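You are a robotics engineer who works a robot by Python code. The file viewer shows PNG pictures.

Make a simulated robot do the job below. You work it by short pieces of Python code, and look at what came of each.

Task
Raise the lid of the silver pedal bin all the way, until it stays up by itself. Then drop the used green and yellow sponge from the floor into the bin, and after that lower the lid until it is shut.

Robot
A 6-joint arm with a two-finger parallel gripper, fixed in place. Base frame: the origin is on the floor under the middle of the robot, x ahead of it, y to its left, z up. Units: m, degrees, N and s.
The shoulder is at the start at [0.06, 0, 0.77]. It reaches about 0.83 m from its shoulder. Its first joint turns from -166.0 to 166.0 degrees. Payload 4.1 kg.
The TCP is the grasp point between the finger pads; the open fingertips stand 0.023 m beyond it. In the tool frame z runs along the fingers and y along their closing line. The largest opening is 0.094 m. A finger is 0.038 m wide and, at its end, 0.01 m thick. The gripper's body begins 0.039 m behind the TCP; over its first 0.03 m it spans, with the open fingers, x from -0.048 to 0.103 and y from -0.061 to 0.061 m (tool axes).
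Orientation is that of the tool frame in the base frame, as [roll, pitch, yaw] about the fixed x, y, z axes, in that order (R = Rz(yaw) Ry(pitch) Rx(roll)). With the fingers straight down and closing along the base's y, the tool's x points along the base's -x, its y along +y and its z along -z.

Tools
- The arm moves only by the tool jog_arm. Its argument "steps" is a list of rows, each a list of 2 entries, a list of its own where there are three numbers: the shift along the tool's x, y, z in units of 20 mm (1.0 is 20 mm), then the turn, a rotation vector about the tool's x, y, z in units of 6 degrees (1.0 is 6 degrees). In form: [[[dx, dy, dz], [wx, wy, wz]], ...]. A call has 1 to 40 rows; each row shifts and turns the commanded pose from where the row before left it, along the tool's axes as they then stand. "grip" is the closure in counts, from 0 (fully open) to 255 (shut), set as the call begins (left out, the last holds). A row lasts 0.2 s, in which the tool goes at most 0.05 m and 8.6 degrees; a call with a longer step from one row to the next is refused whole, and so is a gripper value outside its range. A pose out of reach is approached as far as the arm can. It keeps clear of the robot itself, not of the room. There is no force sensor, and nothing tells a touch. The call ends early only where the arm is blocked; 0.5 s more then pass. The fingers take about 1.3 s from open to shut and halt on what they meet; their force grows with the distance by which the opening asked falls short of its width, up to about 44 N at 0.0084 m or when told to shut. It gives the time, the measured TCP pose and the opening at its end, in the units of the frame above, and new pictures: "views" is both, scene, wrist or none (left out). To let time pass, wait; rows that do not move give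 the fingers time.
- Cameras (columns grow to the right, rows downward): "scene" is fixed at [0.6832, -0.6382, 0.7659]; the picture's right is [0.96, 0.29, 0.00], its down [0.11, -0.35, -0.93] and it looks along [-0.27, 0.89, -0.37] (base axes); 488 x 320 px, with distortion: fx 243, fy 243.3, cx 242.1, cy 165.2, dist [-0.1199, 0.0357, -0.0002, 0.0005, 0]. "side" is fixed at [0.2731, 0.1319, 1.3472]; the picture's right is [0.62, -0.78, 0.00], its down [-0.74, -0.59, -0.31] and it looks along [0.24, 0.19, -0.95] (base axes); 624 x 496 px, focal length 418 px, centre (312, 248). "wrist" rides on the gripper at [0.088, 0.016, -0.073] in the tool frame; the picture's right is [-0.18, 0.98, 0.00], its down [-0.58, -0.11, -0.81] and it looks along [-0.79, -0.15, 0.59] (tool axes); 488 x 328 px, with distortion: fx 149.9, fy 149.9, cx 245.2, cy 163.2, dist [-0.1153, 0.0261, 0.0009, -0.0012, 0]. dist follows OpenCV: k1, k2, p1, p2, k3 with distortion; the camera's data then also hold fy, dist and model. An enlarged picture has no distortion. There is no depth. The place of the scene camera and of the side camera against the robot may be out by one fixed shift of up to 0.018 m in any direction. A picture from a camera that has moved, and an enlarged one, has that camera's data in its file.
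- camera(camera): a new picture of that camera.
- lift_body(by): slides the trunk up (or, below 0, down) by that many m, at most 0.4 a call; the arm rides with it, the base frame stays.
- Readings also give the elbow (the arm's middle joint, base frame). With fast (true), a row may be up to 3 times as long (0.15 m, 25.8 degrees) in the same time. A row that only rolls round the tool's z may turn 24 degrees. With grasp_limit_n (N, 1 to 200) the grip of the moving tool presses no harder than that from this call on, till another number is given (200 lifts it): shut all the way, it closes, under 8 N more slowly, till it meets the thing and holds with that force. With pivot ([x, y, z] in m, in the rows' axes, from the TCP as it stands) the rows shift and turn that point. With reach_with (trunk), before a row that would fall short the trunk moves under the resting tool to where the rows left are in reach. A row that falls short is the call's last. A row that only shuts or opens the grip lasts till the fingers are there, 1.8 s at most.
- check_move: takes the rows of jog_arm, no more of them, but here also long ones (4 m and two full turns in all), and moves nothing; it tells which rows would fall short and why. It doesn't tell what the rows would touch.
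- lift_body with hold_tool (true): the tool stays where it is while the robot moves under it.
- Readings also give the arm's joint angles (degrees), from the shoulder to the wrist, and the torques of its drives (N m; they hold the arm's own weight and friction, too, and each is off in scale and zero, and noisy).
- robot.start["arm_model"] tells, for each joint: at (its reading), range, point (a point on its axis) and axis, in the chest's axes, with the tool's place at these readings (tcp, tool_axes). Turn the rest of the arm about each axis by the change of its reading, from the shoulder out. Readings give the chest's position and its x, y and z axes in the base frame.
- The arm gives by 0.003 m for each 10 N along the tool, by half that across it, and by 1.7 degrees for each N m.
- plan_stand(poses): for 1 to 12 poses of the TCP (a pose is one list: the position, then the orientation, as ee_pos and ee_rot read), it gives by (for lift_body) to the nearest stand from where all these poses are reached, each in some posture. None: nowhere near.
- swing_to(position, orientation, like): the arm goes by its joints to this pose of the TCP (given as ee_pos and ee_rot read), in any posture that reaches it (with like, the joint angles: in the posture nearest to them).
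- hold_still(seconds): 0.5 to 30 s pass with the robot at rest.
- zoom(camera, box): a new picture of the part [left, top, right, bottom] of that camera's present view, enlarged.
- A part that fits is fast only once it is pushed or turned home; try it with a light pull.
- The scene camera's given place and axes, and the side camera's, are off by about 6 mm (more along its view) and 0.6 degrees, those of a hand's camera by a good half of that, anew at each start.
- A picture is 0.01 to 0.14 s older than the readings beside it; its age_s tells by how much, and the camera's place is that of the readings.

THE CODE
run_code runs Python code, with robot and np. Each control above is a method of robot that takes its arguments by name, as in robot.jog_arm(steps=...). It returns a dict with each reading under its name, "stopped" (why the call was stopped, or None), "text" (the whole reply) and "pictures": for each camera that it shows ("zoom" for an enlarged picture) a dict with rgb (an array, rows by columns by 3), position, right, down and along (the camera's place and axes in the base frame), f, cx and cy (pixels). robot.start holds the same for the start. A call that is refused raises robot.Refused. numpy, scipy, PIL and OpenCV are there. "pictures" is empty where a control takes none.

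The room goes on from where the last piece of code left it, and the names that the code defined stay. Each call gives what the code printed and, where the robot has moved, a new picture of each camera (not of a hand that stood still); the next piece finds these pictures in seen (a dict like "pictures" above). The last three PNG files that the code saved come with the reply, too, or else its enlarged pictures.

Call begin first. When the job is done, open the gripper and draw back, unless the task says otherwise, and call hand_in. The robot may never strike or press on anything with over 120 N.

Request:
begin()

```text
The code runs in /workdir/runs/start0.
t: 0.0
ee_pos: [0.2805, 0.3799, 0.8284]
ee_rot: [179.9, 0.0, 180.0]
width: 0.0938
joint angles: [-60.0, 13.1, 0.0, 93.3, 0.0, 73.6, 60.0]
joint torques: [0.4, -13.91, -0.72, -8.88, 0.02, -0.16, -0.04]
elbow: [0.1115, 0.0916, 1.0657]
trunk travel left (down, up): [-0.2, 0.39]
chest position: [-0.0008, -0.0006, 0.771]
chest axes: [[1.0, -0.0002, 0.0], [0.0002, 1.0, -0.0001], [0.0, 0.0001, 1.0]]
at 0 s; pictures: scene, wrist, side
```

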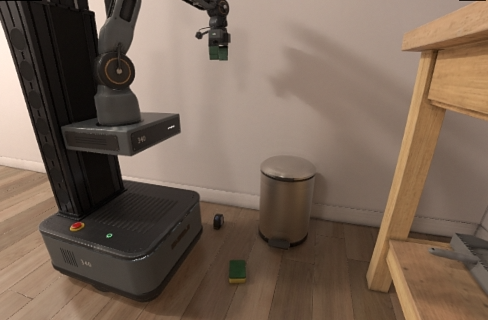

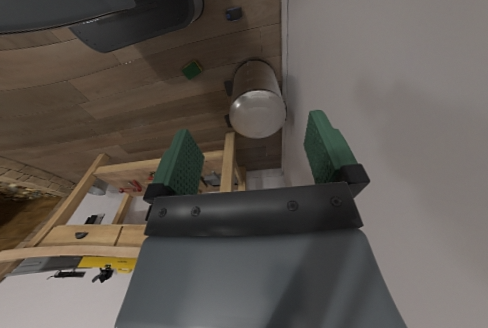

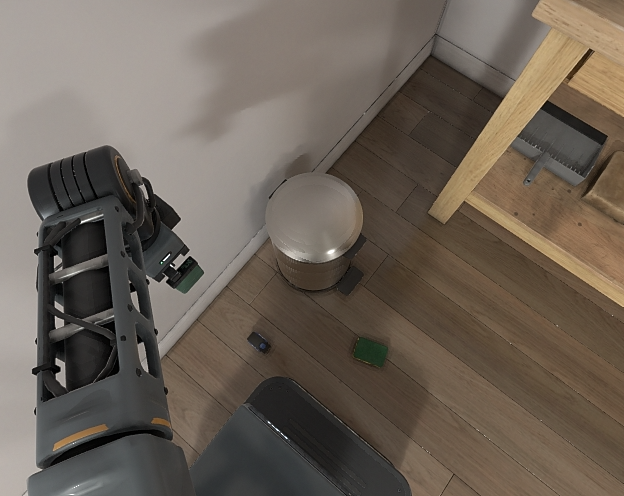

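```python
print(robot.start.keys())
print(robot.start['arm_model'])
for k,v in robot.start['pictures'].items():
    print(k,{a:b for a,b in v.items() if a!='rgb'})
from PIL import Image
z1=robot.zoom(camera='scene',box=[240,140,340,260])
z2=robot.zoom(camera='side',box=[250,160,390,310])
z3=robot.zoom(camera='wrist',box=[205,45,305,150])
for i,z in enumerate([z1,z2,z3]):
    p=z['pictures']['zoom']; print({a:b for a,b in p.items() if a!='rgb'},p['rgb'].shape)
    Image.fromarray(p['rgb']).save(f'z{i}.png')
```

```text
dict_keys(['stopped', 'text', 't', 'ee_pos', 'ee_rot', 'width', 'joint angles', 'joint torques', 'elbow', 'trunk travel left (down, up)', 'chest position', 'chest axes', 'pictures', 'arm_model'])
{'at': [-60.02, 13.08, 0.0, 93.28, 0.0, 73.64, 60.03], 'range': [[-164.0, 164.0], [-84.0, 118.0], [0.0, 0.0], [2.0, 147.0], [-164.0, 164.0], [-115.0, 115.0], [-172.0, 172.0]], 'point': [[0.06, -0.0001, -0.1608], [0.06, -0.0001, 0.0001], [0.0706, 0.0182, 0.0913], [0.113, 0.0916, 0.2959], [0.1698, 0.19, 0.3004], [0.2796, 0.3804, 0.2359], [0.2796, 0.3804, 0.1659]], 'axis': [[0.0, 0.0001, -1.0], [-0.8662, 0.4997, 0.0001], [0.0, 0.0, 0.0], [-0.8662, 0.4997, 0.0001], [0.4795, 0.8311, -0.2816], [-0.8662, 0.4997, 0.0], [0.0, 0.0002, -1.0]], 'slides': [False, False, False, False, False, False, False], 'tcp': [0.2796, 0.3804, 0.0589], 'tool_axes': [[-1.0, 0.0002, 0.0], [0.0002, 1.0, 0.0002], [0.0, 0.0002, -1.0]]}
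scene {'position': array([ 0.6832, -0.6382,  0.7659]), 'right': array([0.9566, 0.2914, 0.    ]), 'down': array([ 0.1078, -0.354 , -0.929 ]), 'along': array([-0.2707,  0.8887, -0.3701]), 'f': 243.0, 'cx': 242.1, 'cy': 165.2, 'fy': 243.3, 'dist': array([-0.1199,  0.0357, -0.0002,  0.0005,  0.    ]), 'model': 'radial', 'age_s': 0.024}
wrist {'position': array([0.1913, 0.3973, 0.9005]), 'right': array([1.832e-01, 9.830e-01, 6.000e-04]), 'down': array([ 0.5807, -0.1086,  0.8069]), 'along': array([ 0.7932, -0.1475, -0.5908]), 'f': 149.9, 'cx': 245.2, 'cy': 163.2, 'fy': 149.9, 'dist': array([-0.1153,  0.0261,  0.0009, -0.0012,  0.    ]), 'model': 'radial', 'age_s': 0.025}
side {'position': array([0.2731, 0.1319, 1.3472]), 'right': array([ 0.6236, -0.7818,  0.    ]), 'down': array([-0.744 , -0.5935, -0.3068]), 'along': array([ 0.2399,  0.1913, -0.9518]), 'f': 417.6, 'cx': 312.0, 'cy': 248.0, 'age_s': 0.037}
{'position': array([ 0.6832, -0.6382,  0.7659]), 'right': array([0.9566, 0.2914, 0.    ]), 'down': array([ 0.1078, -0.354 , -0.929 ]), 'along': array([-0.2707,  0.8887, -0.3701]), 'f': 629.2, 'cx': 115.2, 'cy': 66.5, 'age_s': 0.024} (321, 488, 3)
{'position': array([0.2731, 0.1319, 1.3472]), 'right': array([ 0.6236, -0.7818,  0.    ]), 'down': array([-0.744 , -0.5935, -0.3068]), 'along': array([ 0.2399,  0.1913, -0.9518]), 'f': 1380.8, 'cx': 285.5, 'cy': 291.0, 'age_s': 0.037} (496, 624, 3)
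{'position': array([0.1913, 0.3973, 0.9005]), 'right': array([1.832e-01, 9.830e-01, 6.000e-04]), 'down': array([ 0.5807, -0.1086,  0.8069]), 'along': array([ 0.7932, -0.1475, -0.5908]), 'f': 421.2, 'cx': 212.5, 'cy': 364.6, 'age_s': 0.025} (327, 488, 3)
at 0 s; pictures: z0.png, z1.png, z2.png
```

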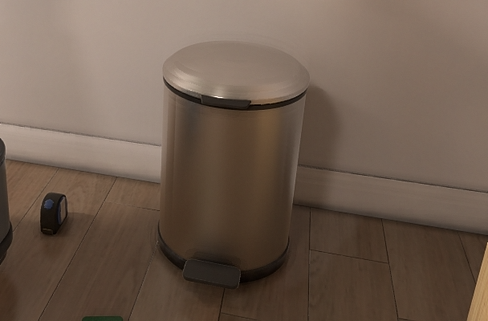

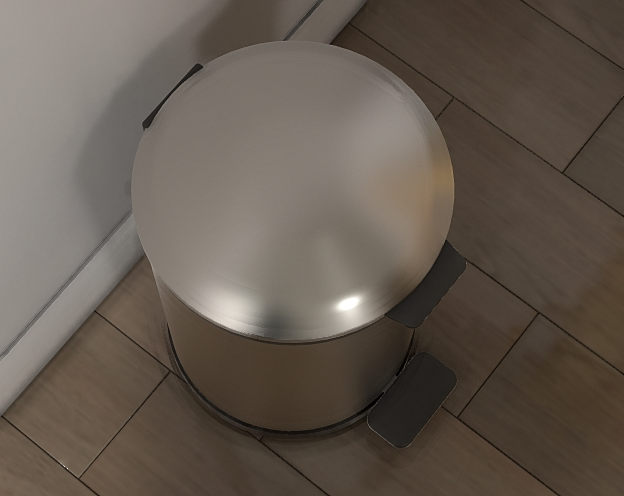

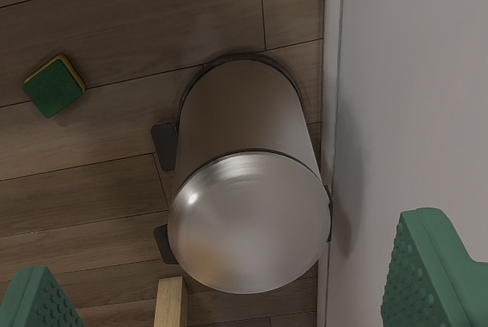

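```python
import cv2
from scipy.spatial.transform import Rotation as Rot
def ray(p,u,v):
    f=p['f']; fy=p.get('fy',f)
    if 'dist' in p and p['dist'] is not None:
        K=np.array([[f,0,p['cx']],[0,fy,p['cy']],[0,0,1]])
        xy=cv2.undistortPointsIter(np.array([[[u,v]]],float),K,np.array(p['dist'],float),None,None,(3,100,1e-9))[0,0]
    else: xy=np.array([(u-p['cx'])/f,(v-p['cy'])/fy])
    d=xy[0]*np.array(p['right'])+xy[1]*np.array(p['down'])+np.array(p['along'])
    return np.array(p['position']),d/np.linalg.norm(d)
def onz(p,u,v,z=0):
    o,d=ray(p,u,v); return o+d*(z-o[2])/d[2]
def tri(*obs):
    A=np.zeros((3,3));b=np.zeros(3);rs=[]
    for p,u,v in obs:
        o,d=ray(p,u,v);M=np.eye(3)-np.outer(d,d);A+=M;b+=M@o;rs.append((o,M))
    x=np.linalg.solve(A,b)
    return x.round(4),[round(float(np.linalg.norm(M@(x-o))),4) for o,M in rs]
def proj(p,X):
    X=np.atleast_2d(X)-np.array(p['position'])
    c=np.stack([X@p['right'],X@p['down'],X@p['along']],1)
    K=np.array([[p['f'],0,p['cx']],[0,p.get('fy',p['f']),p['cy']],[0,0,1]])
    return cv2.projectPoints(c,np.zeros(3),np.zeros(3),K,np.array(p.get('dist',np.zeros(5)),float))[0][:,0]
Z=[z['pictures']['zoom'] for z in (z1,z2,z3)]
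print('tab L',tri((Z[0],202,100),(Z[1],414,327),(Z[2],155,227)))
print('tab R',tri((Z[0],249,105),(Z[1],466,263),(Z[2],163,263)))
print('pedal L',tri((Z[0],184,275),(Z[1],403,447),(Z[2],151,126)))
print('pedal R',tri((Z[0],238,287),(Z[1],458,376),(Z[2],163,171)))
print('hinge L', tri((Z[1],143,127),(Z[2],330,190)))
print('hinge R', tri((Z[1],198,64),(Z[2],331,240)))
S=robot.start['pictures']
print('sponge',tri((S['scene'],237,269),(S['side'],370,351),(S['wrist'],191,71)))
print('tape',tri((S['scene'],218,221),(S['side'],259,342),(S['wrist'],233,14)))
for u,v in [(168,355),(245,272),(420,70)]: print('wall floor',onz(S['side'],u,v))
print('leg',onz(S['side'],443,223),onz(S['scene'],378,291))
a=robot.zoom(camera='scene',box=[255,150,320,195]); b=robot.zoom(camera='side',box=[335,320,405,380]); c=robot.zoom(camera='scene',box=[210,250,270,292])
for i,z in enumerate([a,b,c]):
    p=z['pictures']['zoom']; Image.fromarray(p['rgb']).save(f'z{i}.png')
```

```text
tab L (array([0.557 , 0.2396, 0.3611]), [0.0021, 0.0029, 0.0022])
tab R (array([0.6243, 0.2364, 0.3633]), [0.0019, 0.0013, 0.0014])
pedal L (array([0.5466, 0.2094, 0.0502]), [0.001, 0.002, 0.0016])
pedal R (array([0.6366, 0.2084, 0.0498]), [0.0012, 0.0001, 0.0012])
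hinge L (array([0.5621, 0.5058, 0.3368]), [0.0043, 0.0043])
hinge R (array([0.6246, 0.5007, 0.3662]), [0.0005, 0.0005])
sponge (array([0.4551, 0.0485, 0.0368]), [0.0024, 0.0022, 0.0018])
tape (array([0.2633, 0.3309, 0.0396]), [0.0051, 0.0024, 0.0033])
wall floor [0.05636994 0.53565861 0.        ]
wall floor [0.40802483 0.52465576 0.        ]
wall floor [1.45174055 0.52913305 0.        ]
leg [0.96596094 0.10531756 0.        ] [0.99510698 0.11390892 0.        ]
at 0 s; pictures: z0.png, z1.png, z2.png
```

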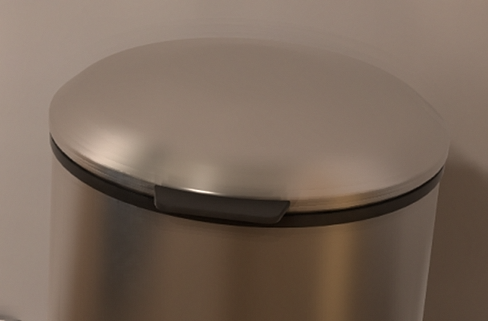

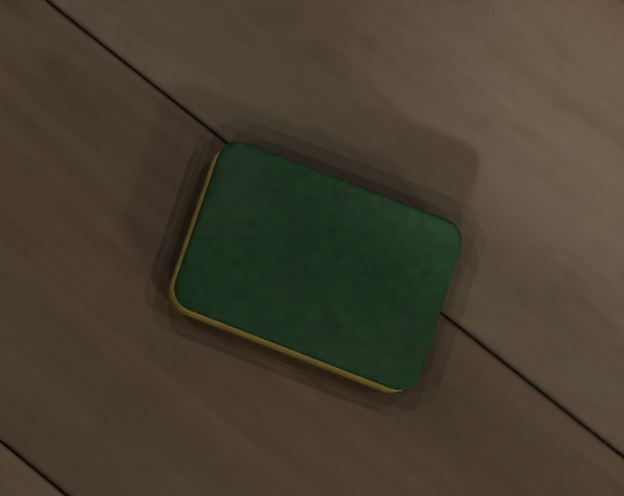

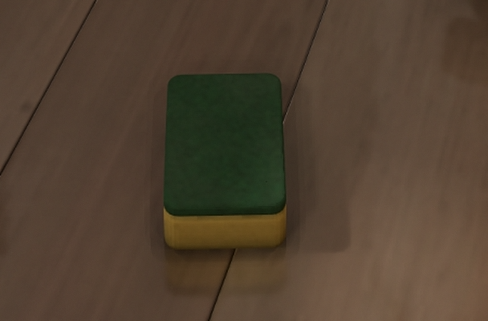

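```python
from scipy.spatial.transform import Slerp
np.set_printoptions(precision=4,suppress=True)
last=robot.start
def RM(e): return Rot.from_euler('xyz',e,degrees=True).as_matrix()
def EU(R): return Rot.from_matrix(R).as_euler('xyz',degrees=True)
def cur(): return np.array(last['ee_pos'],float),RM(last['ee_rot'])
def mkrows(way,p=None,R=None,ds=0.02,da=5):
    if p is None: p,R=cur()
    rows=[]
    for q,Q in way:
        q=np.array(q,float)
        rv=Rot.from_matrix(R.T@Q).as_rotvec()
        n=int(max(1,np.ceil(np.linalg.norm(q-p)/ds-1e-6),np.ceil(np.degrees(np.linalg.norm(rv))/da-1e-6)))
        dp=(q-p)/n
        for i in range(n):
            rows.append([(R.T@dp/0.02).tolist(),(np.degrees(rv)/n/6).tolist()])
            R=R@Rot.from_rotvec(rv/n).as_matrix()
        p=q
    return rows
def show(r):
    print('t',r['t'],'pos',r['ee_pos'],'rot',r['ee_rot'],'w',r['width'],'stop',r['stopped'],'\n q',r['joint angles'],'tau',r['joint torques'],'elbow',r['elbow'],'chest z',r['chest position'][2])
def go(way,ds=0.02,da=5,verbose=True,**kw):
    global last
    rows=mkrows(way,ds=ds,da=da)
    for i in range(0,len(rows),40):
        last=robot.jog_arm(steps=rows[i:i+40],**kw)
        if last['stopped']: print('STOPPED',last['text']);break
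    if verbose: show(last); print(' err',np.array(last['ee_pos'])-np.array(way[-1][0]))
    return last
def chk(way,p=None,R=None):
    rows=mkrows(way,p,R,ds=1,da=90)
    r=robot.check_move(steps=rows); print(r['text']); return r
def zm(cam,box,name):
    p=robot.zoom(camera=cam,box=[int(b) for b in box])['pictures']['zoom']; Image.fromarray(p['rgb']).save(name+'.png'); return p
Rd=RM([180,0,180])
w=[([0.42,0.25,0.62],Rd)]
chk(w)
go(w,ds=0.03)
print(last['text'])
```

```text
every row is in reach
t 2.5 pos [0.4185, 0.2515, 0.6206] rot [179.9, 0.0, 180.0] w 0.0938 stop None 
 q [-34.9, 29.5, 0.0, 108.5, 0.1, 42.0, 34.9] tau [0.09, -15.99, -0.73, -7.07, -0.07, -0.23, -0.02] elbow [0.2147, 0.1065, 1.0189] chest z 0.7711
 err [-0.0015  0.0015  0.0006]
t: 2.5
ee_pos: [0.4185, 0.2515, 0.6206]
ee_rot: [179.9, 0.0, 180.0]
width: 0.0938
joint angles: [-34.9, 29.5, 0.0, 108.5, 0.1, 42.0, 34.9]
joint torques: [0.09, -15.99, -0.73, -7.07, -0.07, -0.23, -0.02]
elbow: [0.2147, 0.1065, 1.0189]
joints allow a turn about the tool's z of: [130.0, -200.0]
trunk travel left (down, up): [-0.2, 0.39]
chest position: [-0.0008, -0.0006, 0.7711]
chest axes: [[1.0, 0.0, 0.0], [0.0, 1.0, -0.0001], [0.0, 0.0001, 1.0]]
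at 3 s; pictures: scene, wrist, side
```

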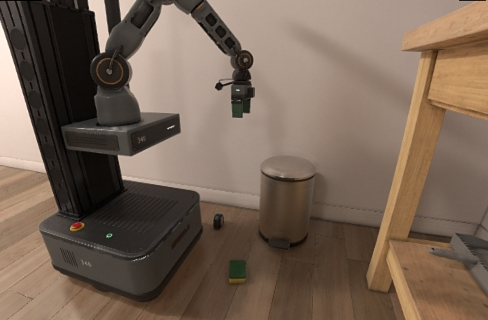

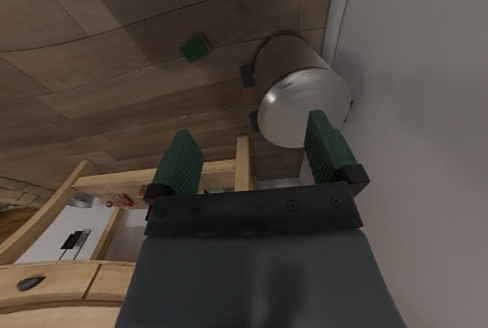

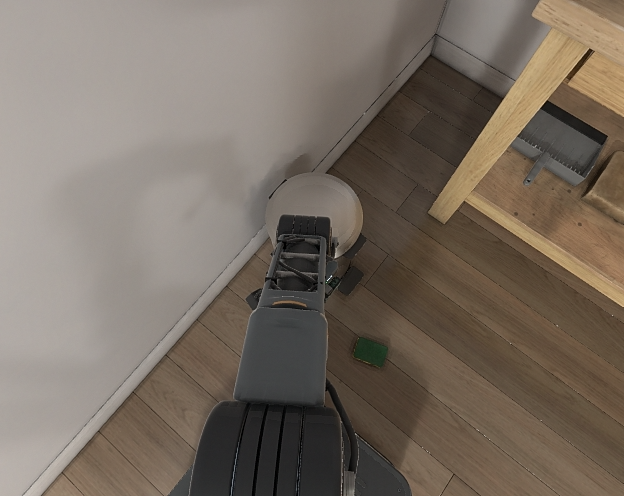

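```python
AM=robot.start['arm_model']
def fk(q,cz=None,full=False):
    if cz is None: cz=last['chest position'][2]
    R=np.eye(3);t=np.zeros(3);pts=[]
    for i in range(7):
        a=np.array(AM['axis'][i]);p=np.array(AM['point'][i])
        pts.append(R@p+t)
        if np.linalg.norm(a)<.5: continue
        Ri=Rot.from_rotvec(a/np.linalg.norm(a)*np.radians(q[i]-AM['at'][i])).as_matrix()
        t=R@(p-Ri@p)+t;R=R@Ri
    off=np.array([0,0,cz])
    P=R@np.array(AM['tcp'])+t+off; RR=R@np.array(AM['tool_axes']).T
    return (P,RR,np.array(pts)+off) if full else (P,RR)
from scipy.optimize import least_squares
idx=[0,1,3,4,5,6]
rg=np.array(AM['range'])[idx]
def ik(P,R,q0=None,cz=None):
    if q0 is None:q0=last['joint angles']
    def ex(x): q=np.zeros(7);q[idx]=x;return q
    def f(x):
        p,r=fk(ex(x),cz); return np.r_[(p-P)*5,Rot.from_matrix(R.T@r).as_rotvec()]
    s=least_squares(f,np.clip(np.array(q0)[idx],rg[:,0]+.01,rg[:,1]-.01),bounds=(rg[:,0],rg[:,1]))
    return ex(s.x),np.linalg.norm(s.fun)
print(fk(last['joint angles'],full=True))
zm('scene',[195,35,285,125],'z0')
last=robot.lift_body(by=-0.12,hold_tool=True); show(last)
go([([0.42,0.33,0.52],Rd)])
W1=robot.camera(camera='wrist')['pictures']['wrist']
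Image.fromarray(W1['rgb']).save('z1.png')
```

```text
(array([0.4188, 0.2504, 0.622 ]), array([[-1.    ,  0.0013, -0.0006],
       [ 0.0013,  1.    ,  0.0012],
       [ 0.0006,  0.0012, -1.    ]]), array([[ 0.06  , -0.0001,  0.6103],
       [ 0.06  , -0.0001,  0.7712],
       [ 0.0978,  0.0262,  0.8527],
       [ 0.212 ,  0.1058,  1.025 ],
       [ 0.2932,  0.1625,  0.9692],
       [ 0.4189,  0.2502,  0.799 ],
       [ 0.4189,  0.2503,  0.729 ]]))
t 4.9 pos [0.4186, 0.2515, 0.621] rot [179.9, 0.0, 180.0] w 0.0938 stop None 
 q [-34.9, 17.6, 0.0, 102.8, 0.0, 59.5, 35.0] tau [0.37, -14.04, -0.71, -8.06, 0.02, -0.21, -0.05] elbow [0.1647, 0.0739, 0.9365] chest z 0.6522
t 6.7 pos [0.4189, 0.329, 0.5191] rot [-180.0, 0.0, 180.0] w 0.0938 stop None 
 q [-42.5, 34.5, 0.0, 95.9, -0.1, 49.6, 42.5] tau [0.79, -18.25, -0.81, -7.68, 0.08, -0.24, -0.11] elbow [0.214, 0.1382, 0.888] chest z 0.6523
 err [-0.0011 -0.001  -0.0009]
at 7 s; pictures: scene, wrist, side, z0.png, z1.png
```

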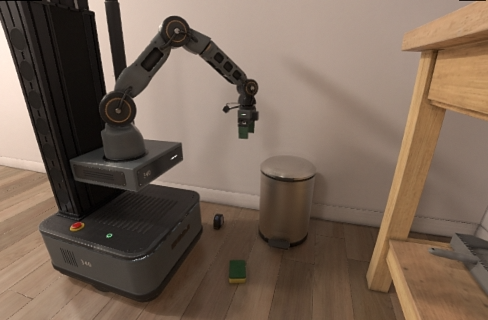

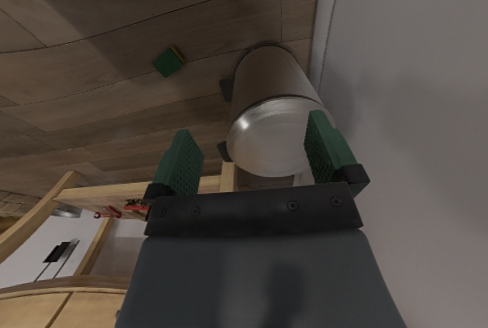

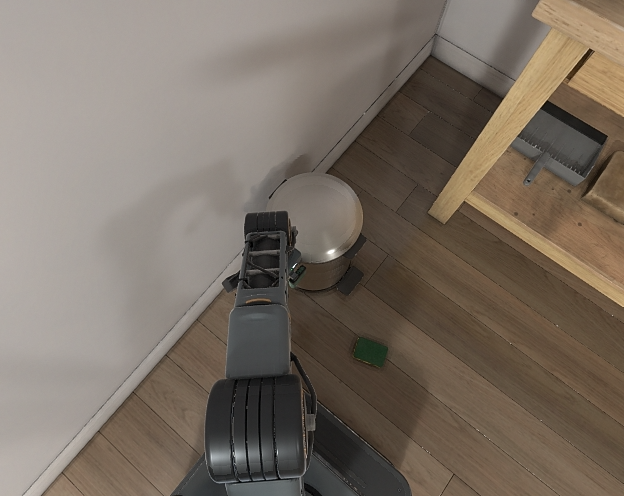

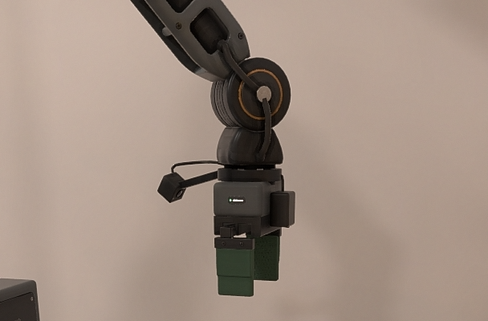

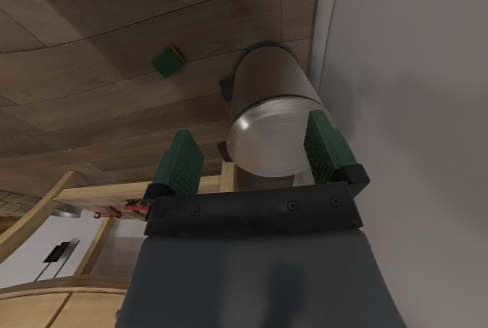

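```python
def Ry(a): return Rot.from_euler('y',a,degrees=True).as_matrix()
def Rz(a): return Rot.from_euler('z',a,degrees=True).as_matrix()
def Rx(a): return Rot.from_euler('x',a,degrees=True).as_matrix()
R1=Ry(-40)@Rd
print(R1)
w=[([0.41,0.39,0.46],R1)]
chk(w); print(ik(np.array(w[0][0]),R1))
go(w)
W2=robot.camera(camera='wrist')['pictures']['wrist']
print(proj(W2,[[0.59,0.238,0.362],[0.59,0.5,0.36]]))
```

```text
[[-0.766   0.      0.6428]
 [ 0.      1.      0.    ]
 [-0.6428  0.     -0.766 ]]
every row is in reach
(array([-58.8158,  43.0008,   0.    , 103.3758, -75.0366,  34.7042,
       123.6779]), np.float64(6.53753250747391e-11))
t 8.8 pos [0.4115, 0.3905, 0.459] rot [-179.5, 40.1, 180.0] w 0.0938 stop None 
 q [-58.8, 43.0, 0.0, 103.3, -74.7, 35.0, 123.3] tau [0.23, -18.59, -0.83, -6.61, -0.36, 0.33, -0.04] elbow [0.1866, 0.2052, 0.8547] chest z 0.6523
 err [ 0.0015  0.0005 -0.001 ]
[[182.243  117.0396]
 [309.9862  95.7134]]
at 9 s; pictures: scene, wrist, side
```

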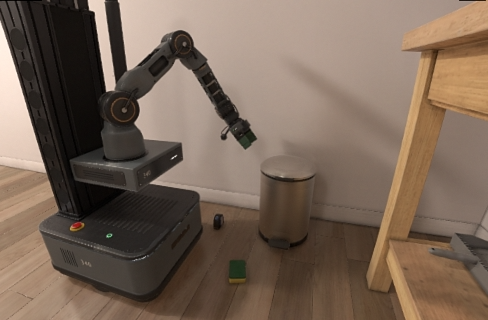

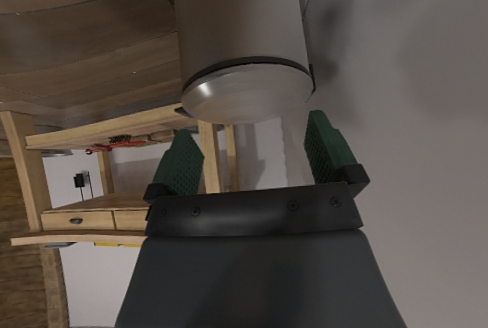

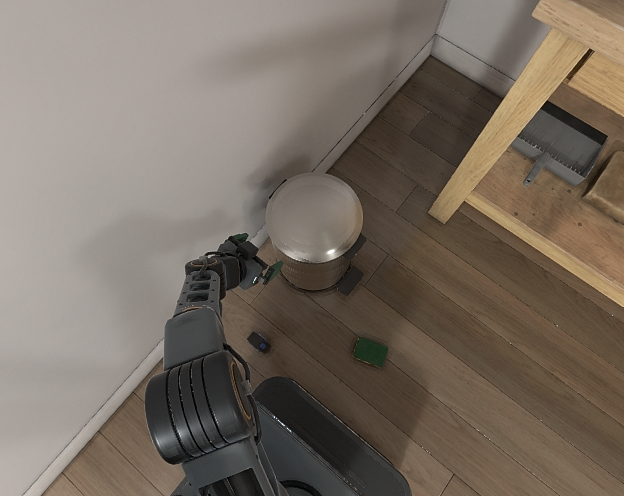

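```python
A1=zm('wrist',[165,35,335,135],'z0')
A2=zm('wrist',[280,50,340,110],'z1')
go([([0.44,0.20,0.42],R1)])
W3=robot.camera(camera='wrist')['pictures']['wrist']
uv=proj(W3,[0.59,0.25,0.362])[0];print(uv)
A3=zm('wrist',[uv[0]-45,uv[1]-30,uv[0]+45,uv[1]+30],'z2')
```

```text
t 11.3 pos [0.4398, 0.1989, 0.4201] rot [179.8, 39.9, -179.8] w 0.0938 stop None 
 q [-36.5, 37.7, 0.0, 129.1, -131.2, 30.1, 164.8] tau [0.72, -14.95, -0.65, -4.7, -0.15, 0.45, -0.02] elbow [0.2358, 0.1334, 0.8769] chest z 0.6523
 err [-0.0002 -0.0011  0.0001]
[282.2275 117.9817]
at 11 s; pictures: scene, wrist, side, z0.png, z1.png, z2.png
```

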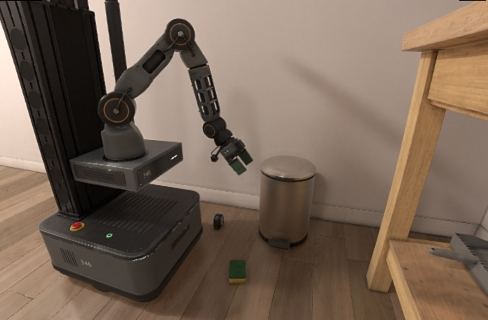

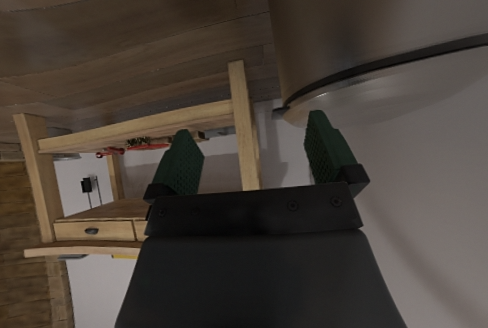

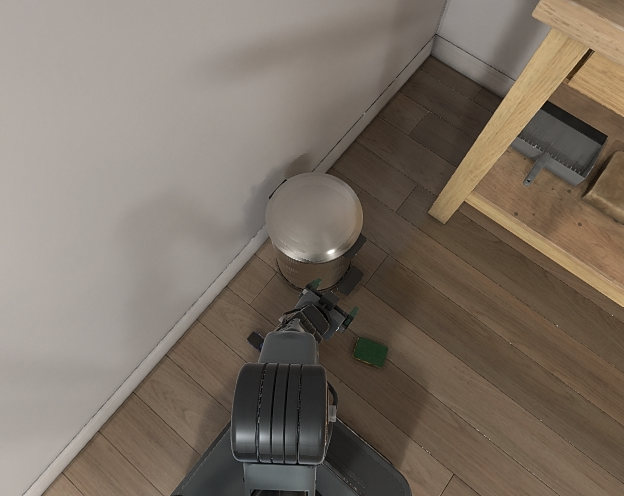

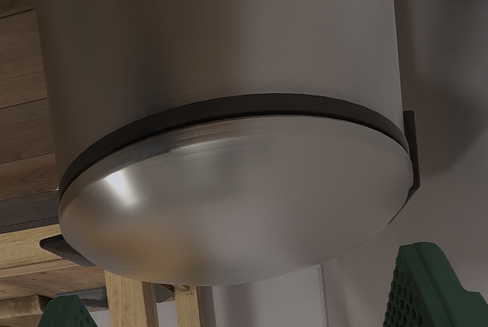

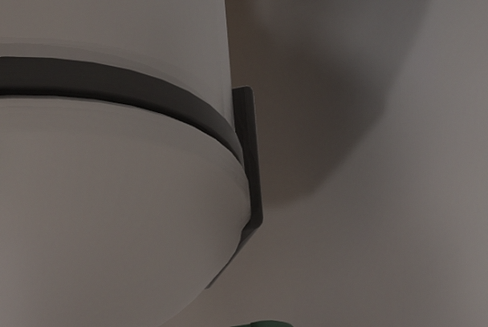

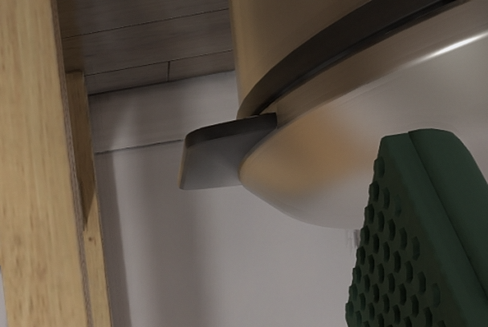

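```python
print('tab near',tri((A3,186,146),(A1,42,241),(Z[2],155,228)))
print('tab far',tri((A3,181,188),(Z[2],164,263),(Z[1],466,263)))
print('hinge top near',tri((A2,262,220),(Z[1],143,127)), 'bottom', ray(A2,250,87))
# rim top edge (black ring / lid boundary) in A1 and A3
pts=[(A1,[(60,205),(100,165),(150,138),(200,123),(250,115),(300,116),(350,126),(400,148)]),(A3,[(300,93),(350,60),(400,29),(440,8)]),(A2,[(0,96),(60,97),(120,104),(180,120),(225,143)])]
def f(x):
    r=[]
    for p,uv in pts:
        for u,v in uv:
            X=onz(p,u,v,x[2]); r.append(np.hypot(X[0]-x[0],X[1]-x[1])-x[3])
    for u,v in [(132,190),(200,64),(290,41),(400,80),(454,190),(380,320),(280,341),(180,295)]:
        X=onz(Z[1],u,v,x[2]+0.005); r.append(0.3*(np.hypot(X[0]-x[0],X[1]-x[1])-x[3]))
    return r
s=least_squares(f,[0.59,0.38,0.355,0.117]);print(s.x,np.round(s.fun,4))
for u,v in [(262,220),(250,87),(208,288)]:
    o,d=ray(A2,u,v)
    for X in (0.555,0.56,0.625): print((u,v),o+d*(X-o[0])/d[0])
```

```text
tab near (array([0.5661, 0.2365, 0.3525]), [0.0042, 0.0017, 0.0026])
tab far (array([0.6271, 0.2359, 0.356 ]), [0.0017, 0.002, 0.0024])
hinge top near (array([0.5573, 0.5007, 0.3614]), [0.0, 0.0]) bottom (array([0.2956, 0.4068, 0.4572]), array([ 0.8396,  0.3004, -0.4525]))
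[0.5969 0.3792 0.3485 0.1229] [ 0.0006 -0.0022 -0.0002  0.0007  0.0011 -0.0004 -0.0026 -0.0006 -0.0021
 -0.0012  0.0015  0.0026 -0.     -0.0002 -0.0002  0.0002  0.0012  0.0014
  0.0018  0.0003 -0.0004 -0.0003  0.001   0.0012  0.001 ]
(262, 220) [0.555  0.4999 0.3623]
(262, 220) [0.56   0.5017 0.3604]
(262, 220) [0.625  0.5251 0.3366]
(250, 87) [0.555  0.4996 0.3174]
(250, 87) [0.56   0.5014 0.3147]
(250, 87) [0.625  0.5247 0.2797]
(208, 288) [0.555  0.4802 0.3823]
(208, 288) [0.56   0.4817 0.3809]
(208, 288) [0.625  0.5001 0.3621]
at 11 s; pictures: none, as the robot has not moved
```

```python
XC=0.596;HY=0.497;HZ=0.353
def lidfr(th):
    t=np.radians(th); return np.array([0,-np.cos(t),np.sin(t)]),np.array([0,np.sin(t),np.cos(t)])
def toolR(phi,psi,s):
    p,y=np.radians([phi,psi]); a=np.array([0,np.cos(p),-np.sin(p)]);u=np.array([0,np.sin(p),np.cos(p)])
    z=np.cos(y)*a+np.sin(y)*np.array([1,0,0]); Y=s*u
    return np.stack([np.cross(Y,z),Y,z],1)
def lidpose(th,r0,h,phi,psi,w,s,dx=0):
    # middle of the lower finger's inner tip edge at radius r0, height h over the lid plane
    e,n=lidfr(th);R=toolR(phi,psi,s)
    tip=np.array([XC+dx,HY,HZ])+r0*e+h*n
    return tip-0.023*R[:,2]+s*R[:,1]*w/2,R
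for cz in (0.652,0.60):
  for s,q0 in ((1,[-10,60,0,70,90,70,0]),(-1,[-10,60,0,70,90,70,0]),(1,[-10,60,0,70,-90,-70,0]),(-1,[-10,60,0,70,-90,-70,0]),(1,[-10,60,0,70,-90,70,0]),(-1,[-10,60,0,70,-90,70,0])):
    print(cz,s,q0);q=q0
    for th in (0,30,60,90):
        P,R=lidpose(th,0.245,0,10+th*0.42,10+th*0.25,0.03,s)
        q,e=ik(P,R,q,cz);print('  ',th,q.round(0),round(e,4))
```

```text
0.652 1 [-10, 60, 0, 70, 90, 70, 0]
   0 [ -7.  78.   0.  74. 100.  73. -63.] 0.0
   30 [-14.  52.   0.  94. 104.  54. -61.] 0.0
   60 [-28.  40.   0.  90.  97.  28. -43.] 0.0
   90 [-43.  49.   0.  64.  11.  16.  46.] 0.0
0.652 -1 [-10, 60, 0, 70, 90, 70, 0]
   0 [ -7.  78.   0.  74. 100.  73. 117.] 0.0
   30 [-14.  52.   0.  94. 104.  54. 119.] 0.0
   60 [-28.  40.   0.  90.  97.  28. 137.] 0.0
   90 [-42.  46.   0.  73.  65.   7. 172.] 0.136
0.652 1 [-10, 60, 0, 70, -90, -70, 0]
   0 [ -7.  78.   0.  74. -80. -73. 117.] 0.0
   30 [-14.  52.   0.  94. -76. -54. 119.] 0.0
   60 [-28.  40.   0.  90. -83. -28. 137.] 0.0
   90 [ -42.   46.    0.   73. -115.   -7.  172.] 0.136
0.652 -1 [-10, 60, 0, 70, -90, -70, 0]
   0 [ -7.  78.   0.  74. -80. -73. -63.] 0.0
   30 [-14.  52.   0.  94. -76. -54. -61.] 0.0
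   60 [-28.  40.   0.  90. -83. -28. -43.] 0.0
   90 [ -42.   49.    0.   65. -164.  -16.   41.] 0.0188
0.652 1 [-10, 60, 0, 70, -90, 70, 0]
   0 [ -7.  78.   0.  74. 100.  73. -63.] 0.0
   30 [-14.  52.   0.  94. 104.  54. -61.] 0.0
   60 [-28.  40.   0.  90.  97.  28. -43.] 0.0
   90 [-43.  49.   0.  64.  11.  16.  46.] 0.0
0.652 -1 [-10, 60, 0, 70, -90, 70, 0]
   0 [ -7.  78.   0.  74. -80. -73. -63.] 0.0
   30 [-14.  52.   0.  94. -76. -54. -61.] 0.0
   60 [-28.  40.   0.  90. -83. -28. -43.] 0.0
   90 [ -42.   49.    0.   65. -164.  -16.   41.] 0.0188
0.6 1 [-10, 60, 0, 70, 90, 70, 0]
   0 [ -7.  69.   0.  80. 100.  73. -62.] 0.0
   30 [-14.  45.   0.  95. 100.  53. -54.] 0.0
   60 [-28.  35.   0.  89.  85.  28. -29.] 0.0
   90 [-43.  46.   0.  60.   8.  23.  50.] 0.0
0.6 -1 [-10, 60, 0, 70, 90, 70, 0]
   0 [ -7.  70.   0.  80. 100.  73. 118.] 0.0
   30 [-14.  45.   0.  95. 101.  53. 126.] 0.0
   60 [-28.  35.   0.  89.  85.  28. 151.] 0.0
   90 [-41.  42.   0.  73.  64.   9. 172.] 0.1979
0.6 1 [-10, 60, 0, 70, -90, -70, 0]
   0 [ -7.  69.   0.  80. -80. -73. 118.] 0.0
   30 [-14.  45.   0.  95. -79. -53. 126.] 0.0
   60 [-28.  35.   0.  89. -95. -28. 151.] 0.0
   90 [ -41.   42.    0.   73. -116.   -9.  172.] 0.1979
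0.6 -1 [-10, 60, 0, 70, -90, -70, 0]
   0 [ -7.  69.   0.  80. -80. -73. -62.] 0.0
   30 [-14.  45.   0.  95. -79. -53. -54.] 0.0
   60 [-28.  35.   0.  89. -95. -28. -29.] 0.0
   90 [ -42.   45.    0.   62. -164.  -22.   42.] 0.0424
0.6 1 [-10, 60, 0, 70, -90, 70, 0]
   0 [ -7.  69.   0.  80. 100.  73. -62.] 0.0
   30 [-14.  45.   0.  95. 100.  53. -54.] 0.0
   60 [-28.  35.   0.  89.  85.  28. -29.] 0.0
   90 [-43.  46.   0.  60.   8.  23.  50.] 0.0
0.6 -1 [-10, 60, 0, 70, -90, 70, 0]
   0 [ -7.  69.   0.  80. -80. -73. -62.] 0.0
   30 [-14.  45.   0.  95. -79. -53. -54.] 0.0
   60 [-28.  35.   0.  89. -95. -28. -29.] 0.0
   90 [ -42.   45.    0.   62. -164.  -22.   42.] 0.0424
at 11 s; pictures: none, as the robot has not moved
```

```python
for cz in (0.652,0.70):
  for (ph1,ps1) in ((40,10),(45,5),(50,10),(35,15)):
    print(cz,ph1,ps1);q=[-10,60,0,70,90,70,0]
    for th in (0,30,60,75,93):
        P,R=lidpose(th,0.245,0,5+th/93*(ph1-5),th/93*ps1,0.03,1)
        q,e=ik(P,R,q,cz);print('  ',th,q.round(0),round(e,4))
print(robot.plan_stand(poses=[list(lidpose(th,0.245,0,5+th/93*40,th/93*10,0.03,1)[0])+list(EU(lidpose(th,0.245,0,5+th/93*40,th/93*10,0.03,1)[1])) for th in (0,45,93)])['text'])
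```

```text
0.652 40 10
   0 [ -6.  86.   0.  59.  92.  83. -54.] 0.0
   30 [-11.  60.   0.  80.  90.  69. -48.] 0.0
   60 [-22.  48.   0.  77.  81.  52. -28.] 0.0
   75 [-29.  49.   0.  67.  69.  45. -11.] 0.0
   93 [-36.  59.   0.  45.  47.  44.  16.] 0.0
0.652 45 5
   0 [ -6.  86.   0.  59.  92.  83. -54.] 0.0
   30 [-11.  60.   0.  78.  87.  69. -46.] 0.0
   60 [-22.  49.   0.  73.  73.  54. -21.] 0.0
   75 [-29.  52.   0.  60.  59.  51.  -2.] 0.0
   93 [-36.  69.   0.  24.  37.  59.  27.] 0.0
0.652 50 10
   0 [ -6.  86.   0.  59.  92.  83. -54.] 0.0
   30 [-11.  58.   0.  80.  87.  66. -47.] 0.0
   60 [-23.  47.   0.  75.  71.  49. -20.] 0.0
   75 [-30.  50.   0.  62.  54.  45.   2.] 0.0
   93 [-38.  66.   0.  28.  29.  54.  32.] 0.0
0.652 35 15
   0 [ -6.  86.   0.  59.  92.  83. -54.] 0.0
   30 [-10.  60.   0.  81.  93.  69. -51.] 0.0
   60 [-22.  47.   0.  81.  89.  50. -35.] 0.0
   75 [-29.  47.   0.  73.  80.  41. -21.] 0.0
   93 [-37.  55.   0.  56.  59.  34.   4.] 0.0
0.7 40 10
   0 [ -6.  96.   0.  47.  92.  83. -53.] 0.0
   30 [-11.  66.   0.  76.  91.  69. -52.] 0.0
   60 [-22.  53.   0.  77.  84.  51. -34.] 0.0
   75 [-29.  54.   0.  68.  74.  43. -18.] 0.0
   93 [-36.  62.   0.  47.  52.  40.   9.] 0.0
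0.7 45 5
   0 [ -6.  96.   0.  47.  92.  83. -53.] 0.0
   30 [-11.  66.   0.  75.  88.  68. -49.] 0.0
   60 [-22.  54.   0.  73.  77.  53. -27.] 0.0
   75 [-29.  56.   0.  62.  63.  48.  -9.] 0.0
   93 [-36.  69.   0.  31.  41.  53.  21.] 0.0
0.7 50 10
   0 [ -6.  96.   0.  47.  92.  83. -53.] 0.0
   30 [-11.  65.   0.  77.  89.  66. -50.] 0.0
   60 [-23.  52.   0.  75.  76.  48. -26.] 0.0
   75 [-30.  54.   0.  64.  59.  42.  -5.] 0.0
   93 [-38.  67.   0.  35.  32.  48.  27.] 0.0
0.7 35 15
   0 [ -6.  96.   0.  47.  92.  83. -53.] 0.0
   30 [-10.  66.   0.  78.  94.  69. -54.] 0.0
   60 [-22.  52.   0.  80.  93.  51. -41.] 0.0
   75 [-29.  52.   0.  74.  86.  41. -29.] 0.0
   93 [-37.  58.   0.  58.  67.  31.  -5.] 0.0
by: None
at 11 s; pictures: scene, wrist, side
```

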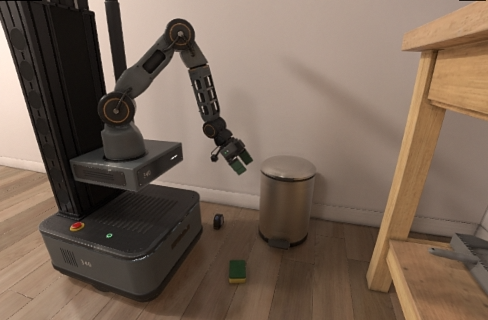

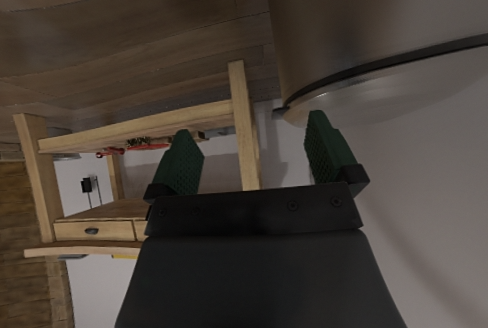

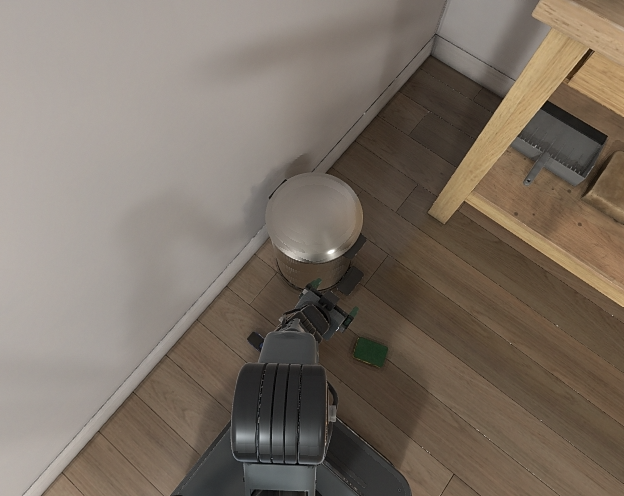

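```python
def sim(way,n=4):
    p,R=cur();q=last['joint angles']
    for P,Q in way:
        P=np.array(P,float);sl=Slerp([0,1],Rot.from_matrix([R,Q]))
        for t in np.linspace(0,1,n+1)[1:]:
            q,e=ik(p+(P-p)*t,sl(t).as_matrix(),q); print(q.round(0),round(e,3))
        p,R=P,Q
w=[([0.44,0.18,0.55],R1),([0.50,0.10,0.55],Rd),([0.58,0.12,0.42],toolR(5,5,1))]
sim(w);r=chk(w)
if 'every row is in reach' in r['text']:
    go(w,ds=0.03,da=6)
```

```text
[ -36.   32.    0.  131. -126.   27.  158.] 0.0
[ -35.   25.    0.  133. -118.   25.  149.] 0.0
[ -35.   19.    0.  133. -108.   23.  137.] 0.0
[-34.  13.   0. 134. -94.  21. 122.] 0.0
[-28.  14.   0. 128. -52.  17.  75.] 0.0
[-22.  16.   0. 121. -18.  25.  37.] 0.0
[-17.  21.   0. 113.  -5.  37.  21.] 0.0
[-13.  26.   0. 104.  -0.  50.  13.] 0.0
[ -5.  32.   0. 103.  30.  45. -16.] 0.0
[  1.  42.   0. 100.  58.  53. -42.] 0.0
[  5.  56.   0.  92.  75.  68. -56.] 0.0
[  6.  73.   0.  77.  86.  86. -61.] 0.0
every row is in reach
t 17.0 pos [0.5815, 0.1215, 0.421] rot [95.1, 0.5, 175.3] w 0.0938 stop None 
 q [6.2, 72.8, 0.0, 77.0, 86.2, 86.4, -60.1] tau [0.55, -21.95, -0.72, -5.74, 0.63, 0.85, -0.03] elbow [0.3689, -0.0341, 0.7082] chest z 0.6523
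 err [0.0015 0.0015 0.001 ]
at 17 s; pictures: scene, wrist, side
```

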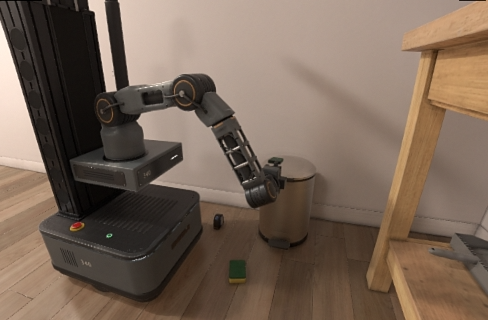

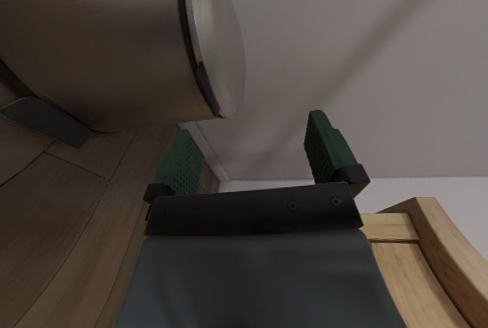

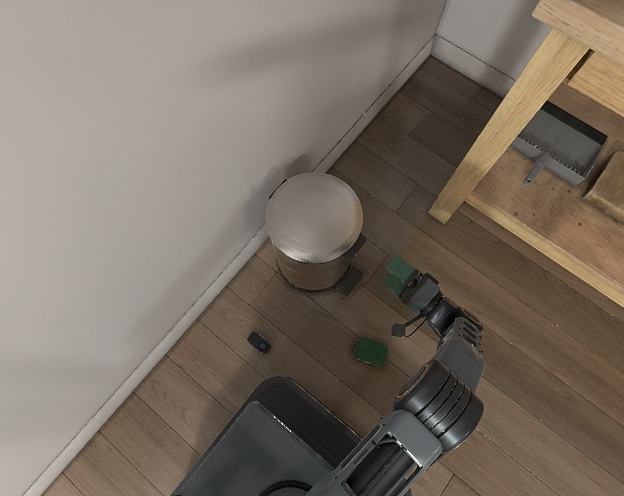

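```python
B0=zm('wrist',[170,45,260,135],'z0')
go([([0.594,0.175,0.362],toolR(5,5,1))],grip=160)
last=robot.hold_still(seconds=0.5);show(last)
W=robot.camera(camera='wrist')['pictures']['wrist']
uv=proj(W,[0.595,0.236,0.355])[0];print(uv)
B1=zm('wrist',[uv[0]-70,uv[1]-60,uv[0]+70,uv[1]+70],'z1')
w=[lidpose(th,0.245,0,5+th/93*35,5+th/93*10,0.035,1) for th in (0,15,30,45,60,75,85,93)]
chk(w)
```

```text
t 18.5 pos [0.594, 0.1732, 0.359] rot [94.8, 0.4, 174.6] w 0.0348 stop None 
 q [0.3, 84.3, 0.0, 65.0, 91.9, 83.2, -59.6] tau [0.16, -21.83, -0.72, -5.94, 0.62, 0.71, -0.08] elbow [0.3726, -0.0038, 0.6483] chest z 0.6523
 err [ 0.     -0.0018 -0.003 ]
t 19.0 pos [0.5939, 0.1732, 0.359] rot [94.9, 0.4, 174.6] w 0.0348 stop None 
 q [0.3, 84.2, 0.0, 65.2, 92.0, 83.2, -59.6] tau [0.35, -22.36, -0.72, -6.09, 0.54, 0.8, -0.01] elbow [0.3726, -0.0038, 0.6483] chest z 0.6523
[244.425  105.2653]
every row is in reach
at 19 s; pictures: scene, wrist, side, z0.png, z1.png
```

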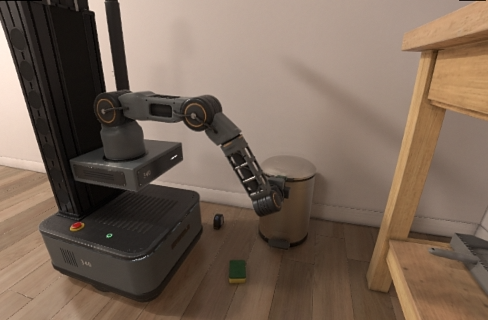

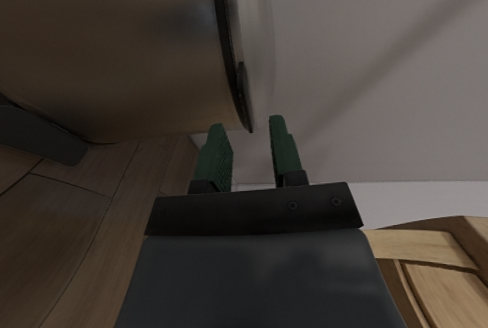

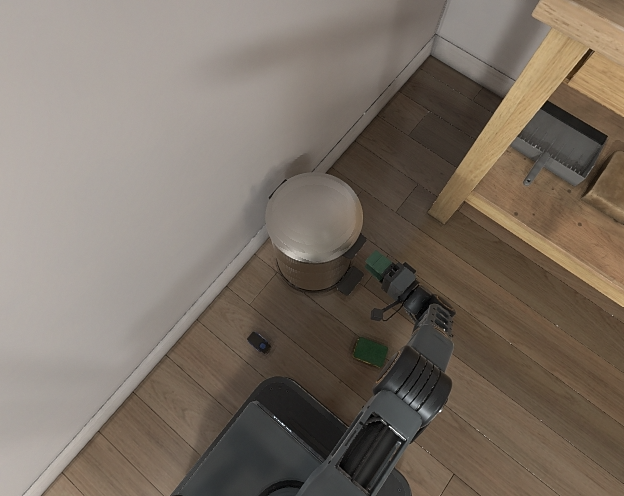

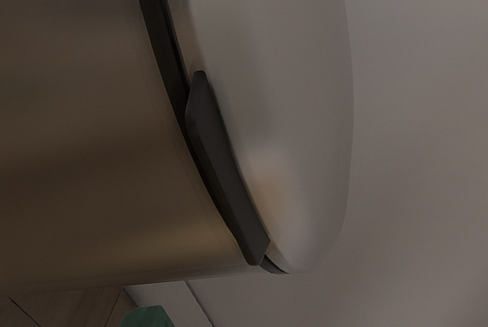

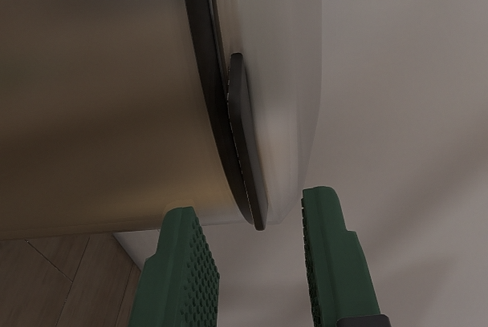

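```python
print('near',tri((B0,188,116),(B1,233,103),(A3,185,147)))
print('far',tri((B0,256,264),(B1,261,229),(A3,181,188)))
print('root near',tri((B0,200,71),(B1,238,54),(A3,275,114)))
def overlay(p,pts,name,cols=None):
    im=np.ascontiguousarray(p['rgb'].copy())
    for i,uv in enumerate(proj(p,np.array(pts))):
        if np.all(np.abs(uv)<5000): cv2.circle(im,(int(round(uv[0])),int(round(uv[1]))),2,(255,0,0) if cols is None else cols[i],-1)
    Image.fromarray(im).save(name+'.png')
P,R=cur();wd=last['width']
pts=[P+R@np.array([x,y,0.023]) for x in (0.019,-0.019) for y in (wd/2,-wd/2,wd/2+.01,-wd/2-.01)]
pts+=[[0.596+0.121*np.sin(a),0.378-0.121*np.cos(a),0.350] for a in np.radians(np.arange(-60,61,10))]
overlay(B1,pts,'z0')
SZ=zm('side',[320,215,420,305],'z1');overlay(SZ,pts,'z1')
```

```text
near (array([0.565 , 0.2328, 0.3562]), [0.0012, 0.0013, 0.0003])
far (array([0.634 , 0.2349, 0.3552]), [0.0009, 0.0015, 0.0017])
root near (array([0.5619, 0.2599, 0.3545]), [0.001, 0.0026, 0.0031])
at 19 s; pictures: z0.png, z1.png
```

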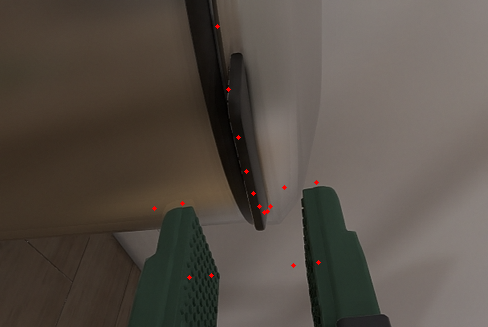

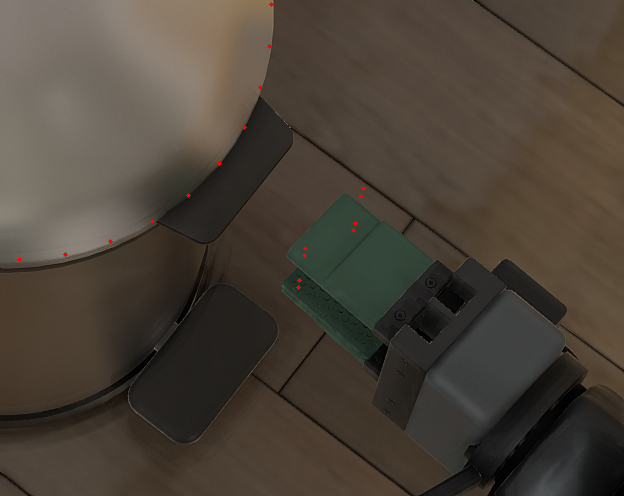

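```python
XC=0.599;HY=0.495;HZ=0.351
def wz(name,box=(175,50,325,200)): return zm('wrist',box,name)
P,R=lidpose(0,0.250,-0.008,3,2,0.035,1);print(P)
go([(P,R)],ds=0.008)
wz('z0');SZ=zm('side',[310,205,410,295],'z1')
```

```text
[0.5982 0.223  0.3617]
t 20.7 pos [0.5985, 0.2252, 0.365] rot [92.8, 0.1, 178.0] w 0.0348 stop None 
 q [-5.2, 87.2, 0.0, 58.2, 94.3, 83.6, -55.6] tau [0.43, -22.22, -0.79, -6.31, 0.68, 0.72, -0.07] elbow [0.3703, 0.0281, 0.6316] chest z 0.6523
 err [0.0003 0.0022 0.0033]
at 21 s; pictures: scene, wrist, side, z0.png, z1.png
```

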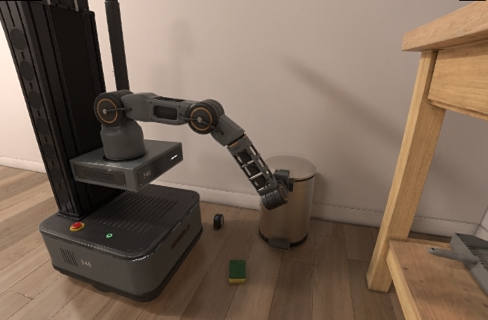

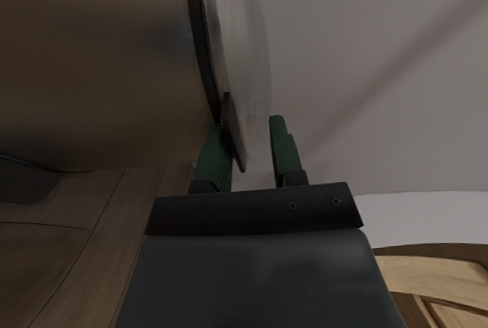

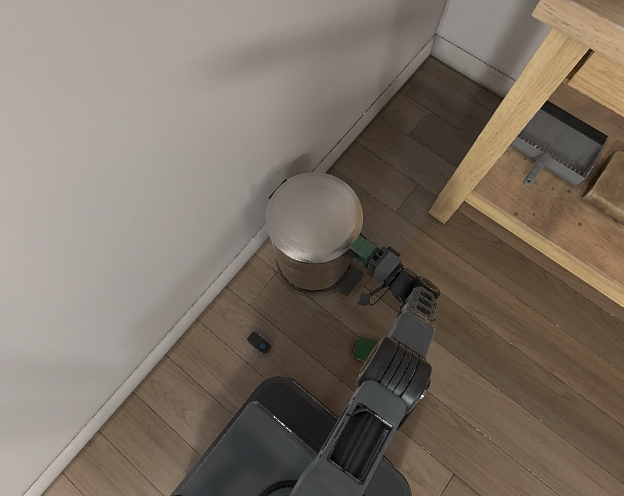

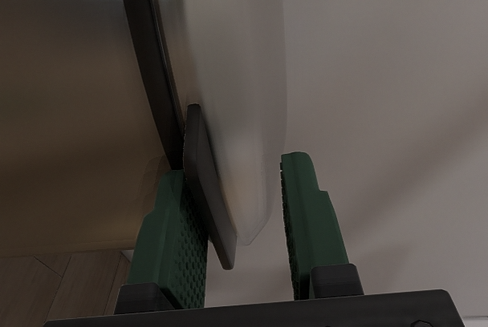

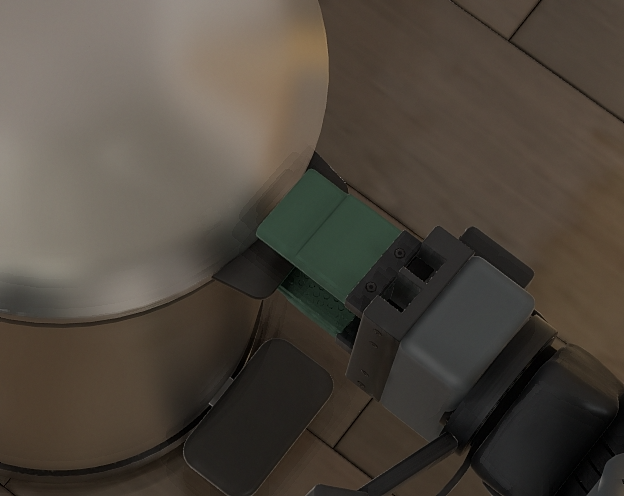

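```python
CMD=cur()
def go(way,ds=0.02,da=5,verbose=True,**kw):
    global last,CMD
    rows=mkrows(way,CMD[0],CMD[1],ds=ds,da=da)
    ok=True
    for i in range(0,len(rows),40):
        last=robot.jog_arm(steps=rows[i:i+40],**kw)
        if last['stopped']: print('STOPPED',last['text']);ok=False;break
    CMD=(np.array(way[-1][0],float),way[-1][1]) if ok else cur()
    if verbose: show(last); print(' err',np.array(last['ee_pos'])-np.array(way[-1][0]),np.degrees(Rot.from_matrix(way[-1][1].T@cur()[1]).as_rotvec()).round(1))
    return ok
def arc(th,w=0.035,r0=None,h=0):
    if r0 is None: r0=np.interp(th,[0,6,20],[0.248,0.248,0.238])
    return lidpose(th,r0,h,np.interp(th,[0,92],[3,42]),np.interp(th,[0,92],[2,15]),w,1)
go([arc(t) for t in (0,2,4,6,9,12,15,18,21,25)],ds=0.01)
wz('z0');SZ=zm('side',[250,150,400,300],'z1');zm('scene',[240,120,340,260],'z2')
```

```text
t 24.4 pos [0.5983, 0.2595, 0.4749] rot [103.8, 1.5, 174.6] w 0.0348 stop None 
 q [-9.6, 62.6, 0.0, 79.7, 93.4, 69.8, -52.6] tau [-4.11, -20.82, -0.69, -6.34, 0.46, 0.94, -0.03] elbow [0.3497, 0.0482, 0.7651] chest z 0.6523
 err [ 0.0015 -0.0017  0.0009] [ 0.3 -0.1 -0.2]
at 24 s; pictures: scene, wrist, side, z0.png, z1.png, z2.png
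```

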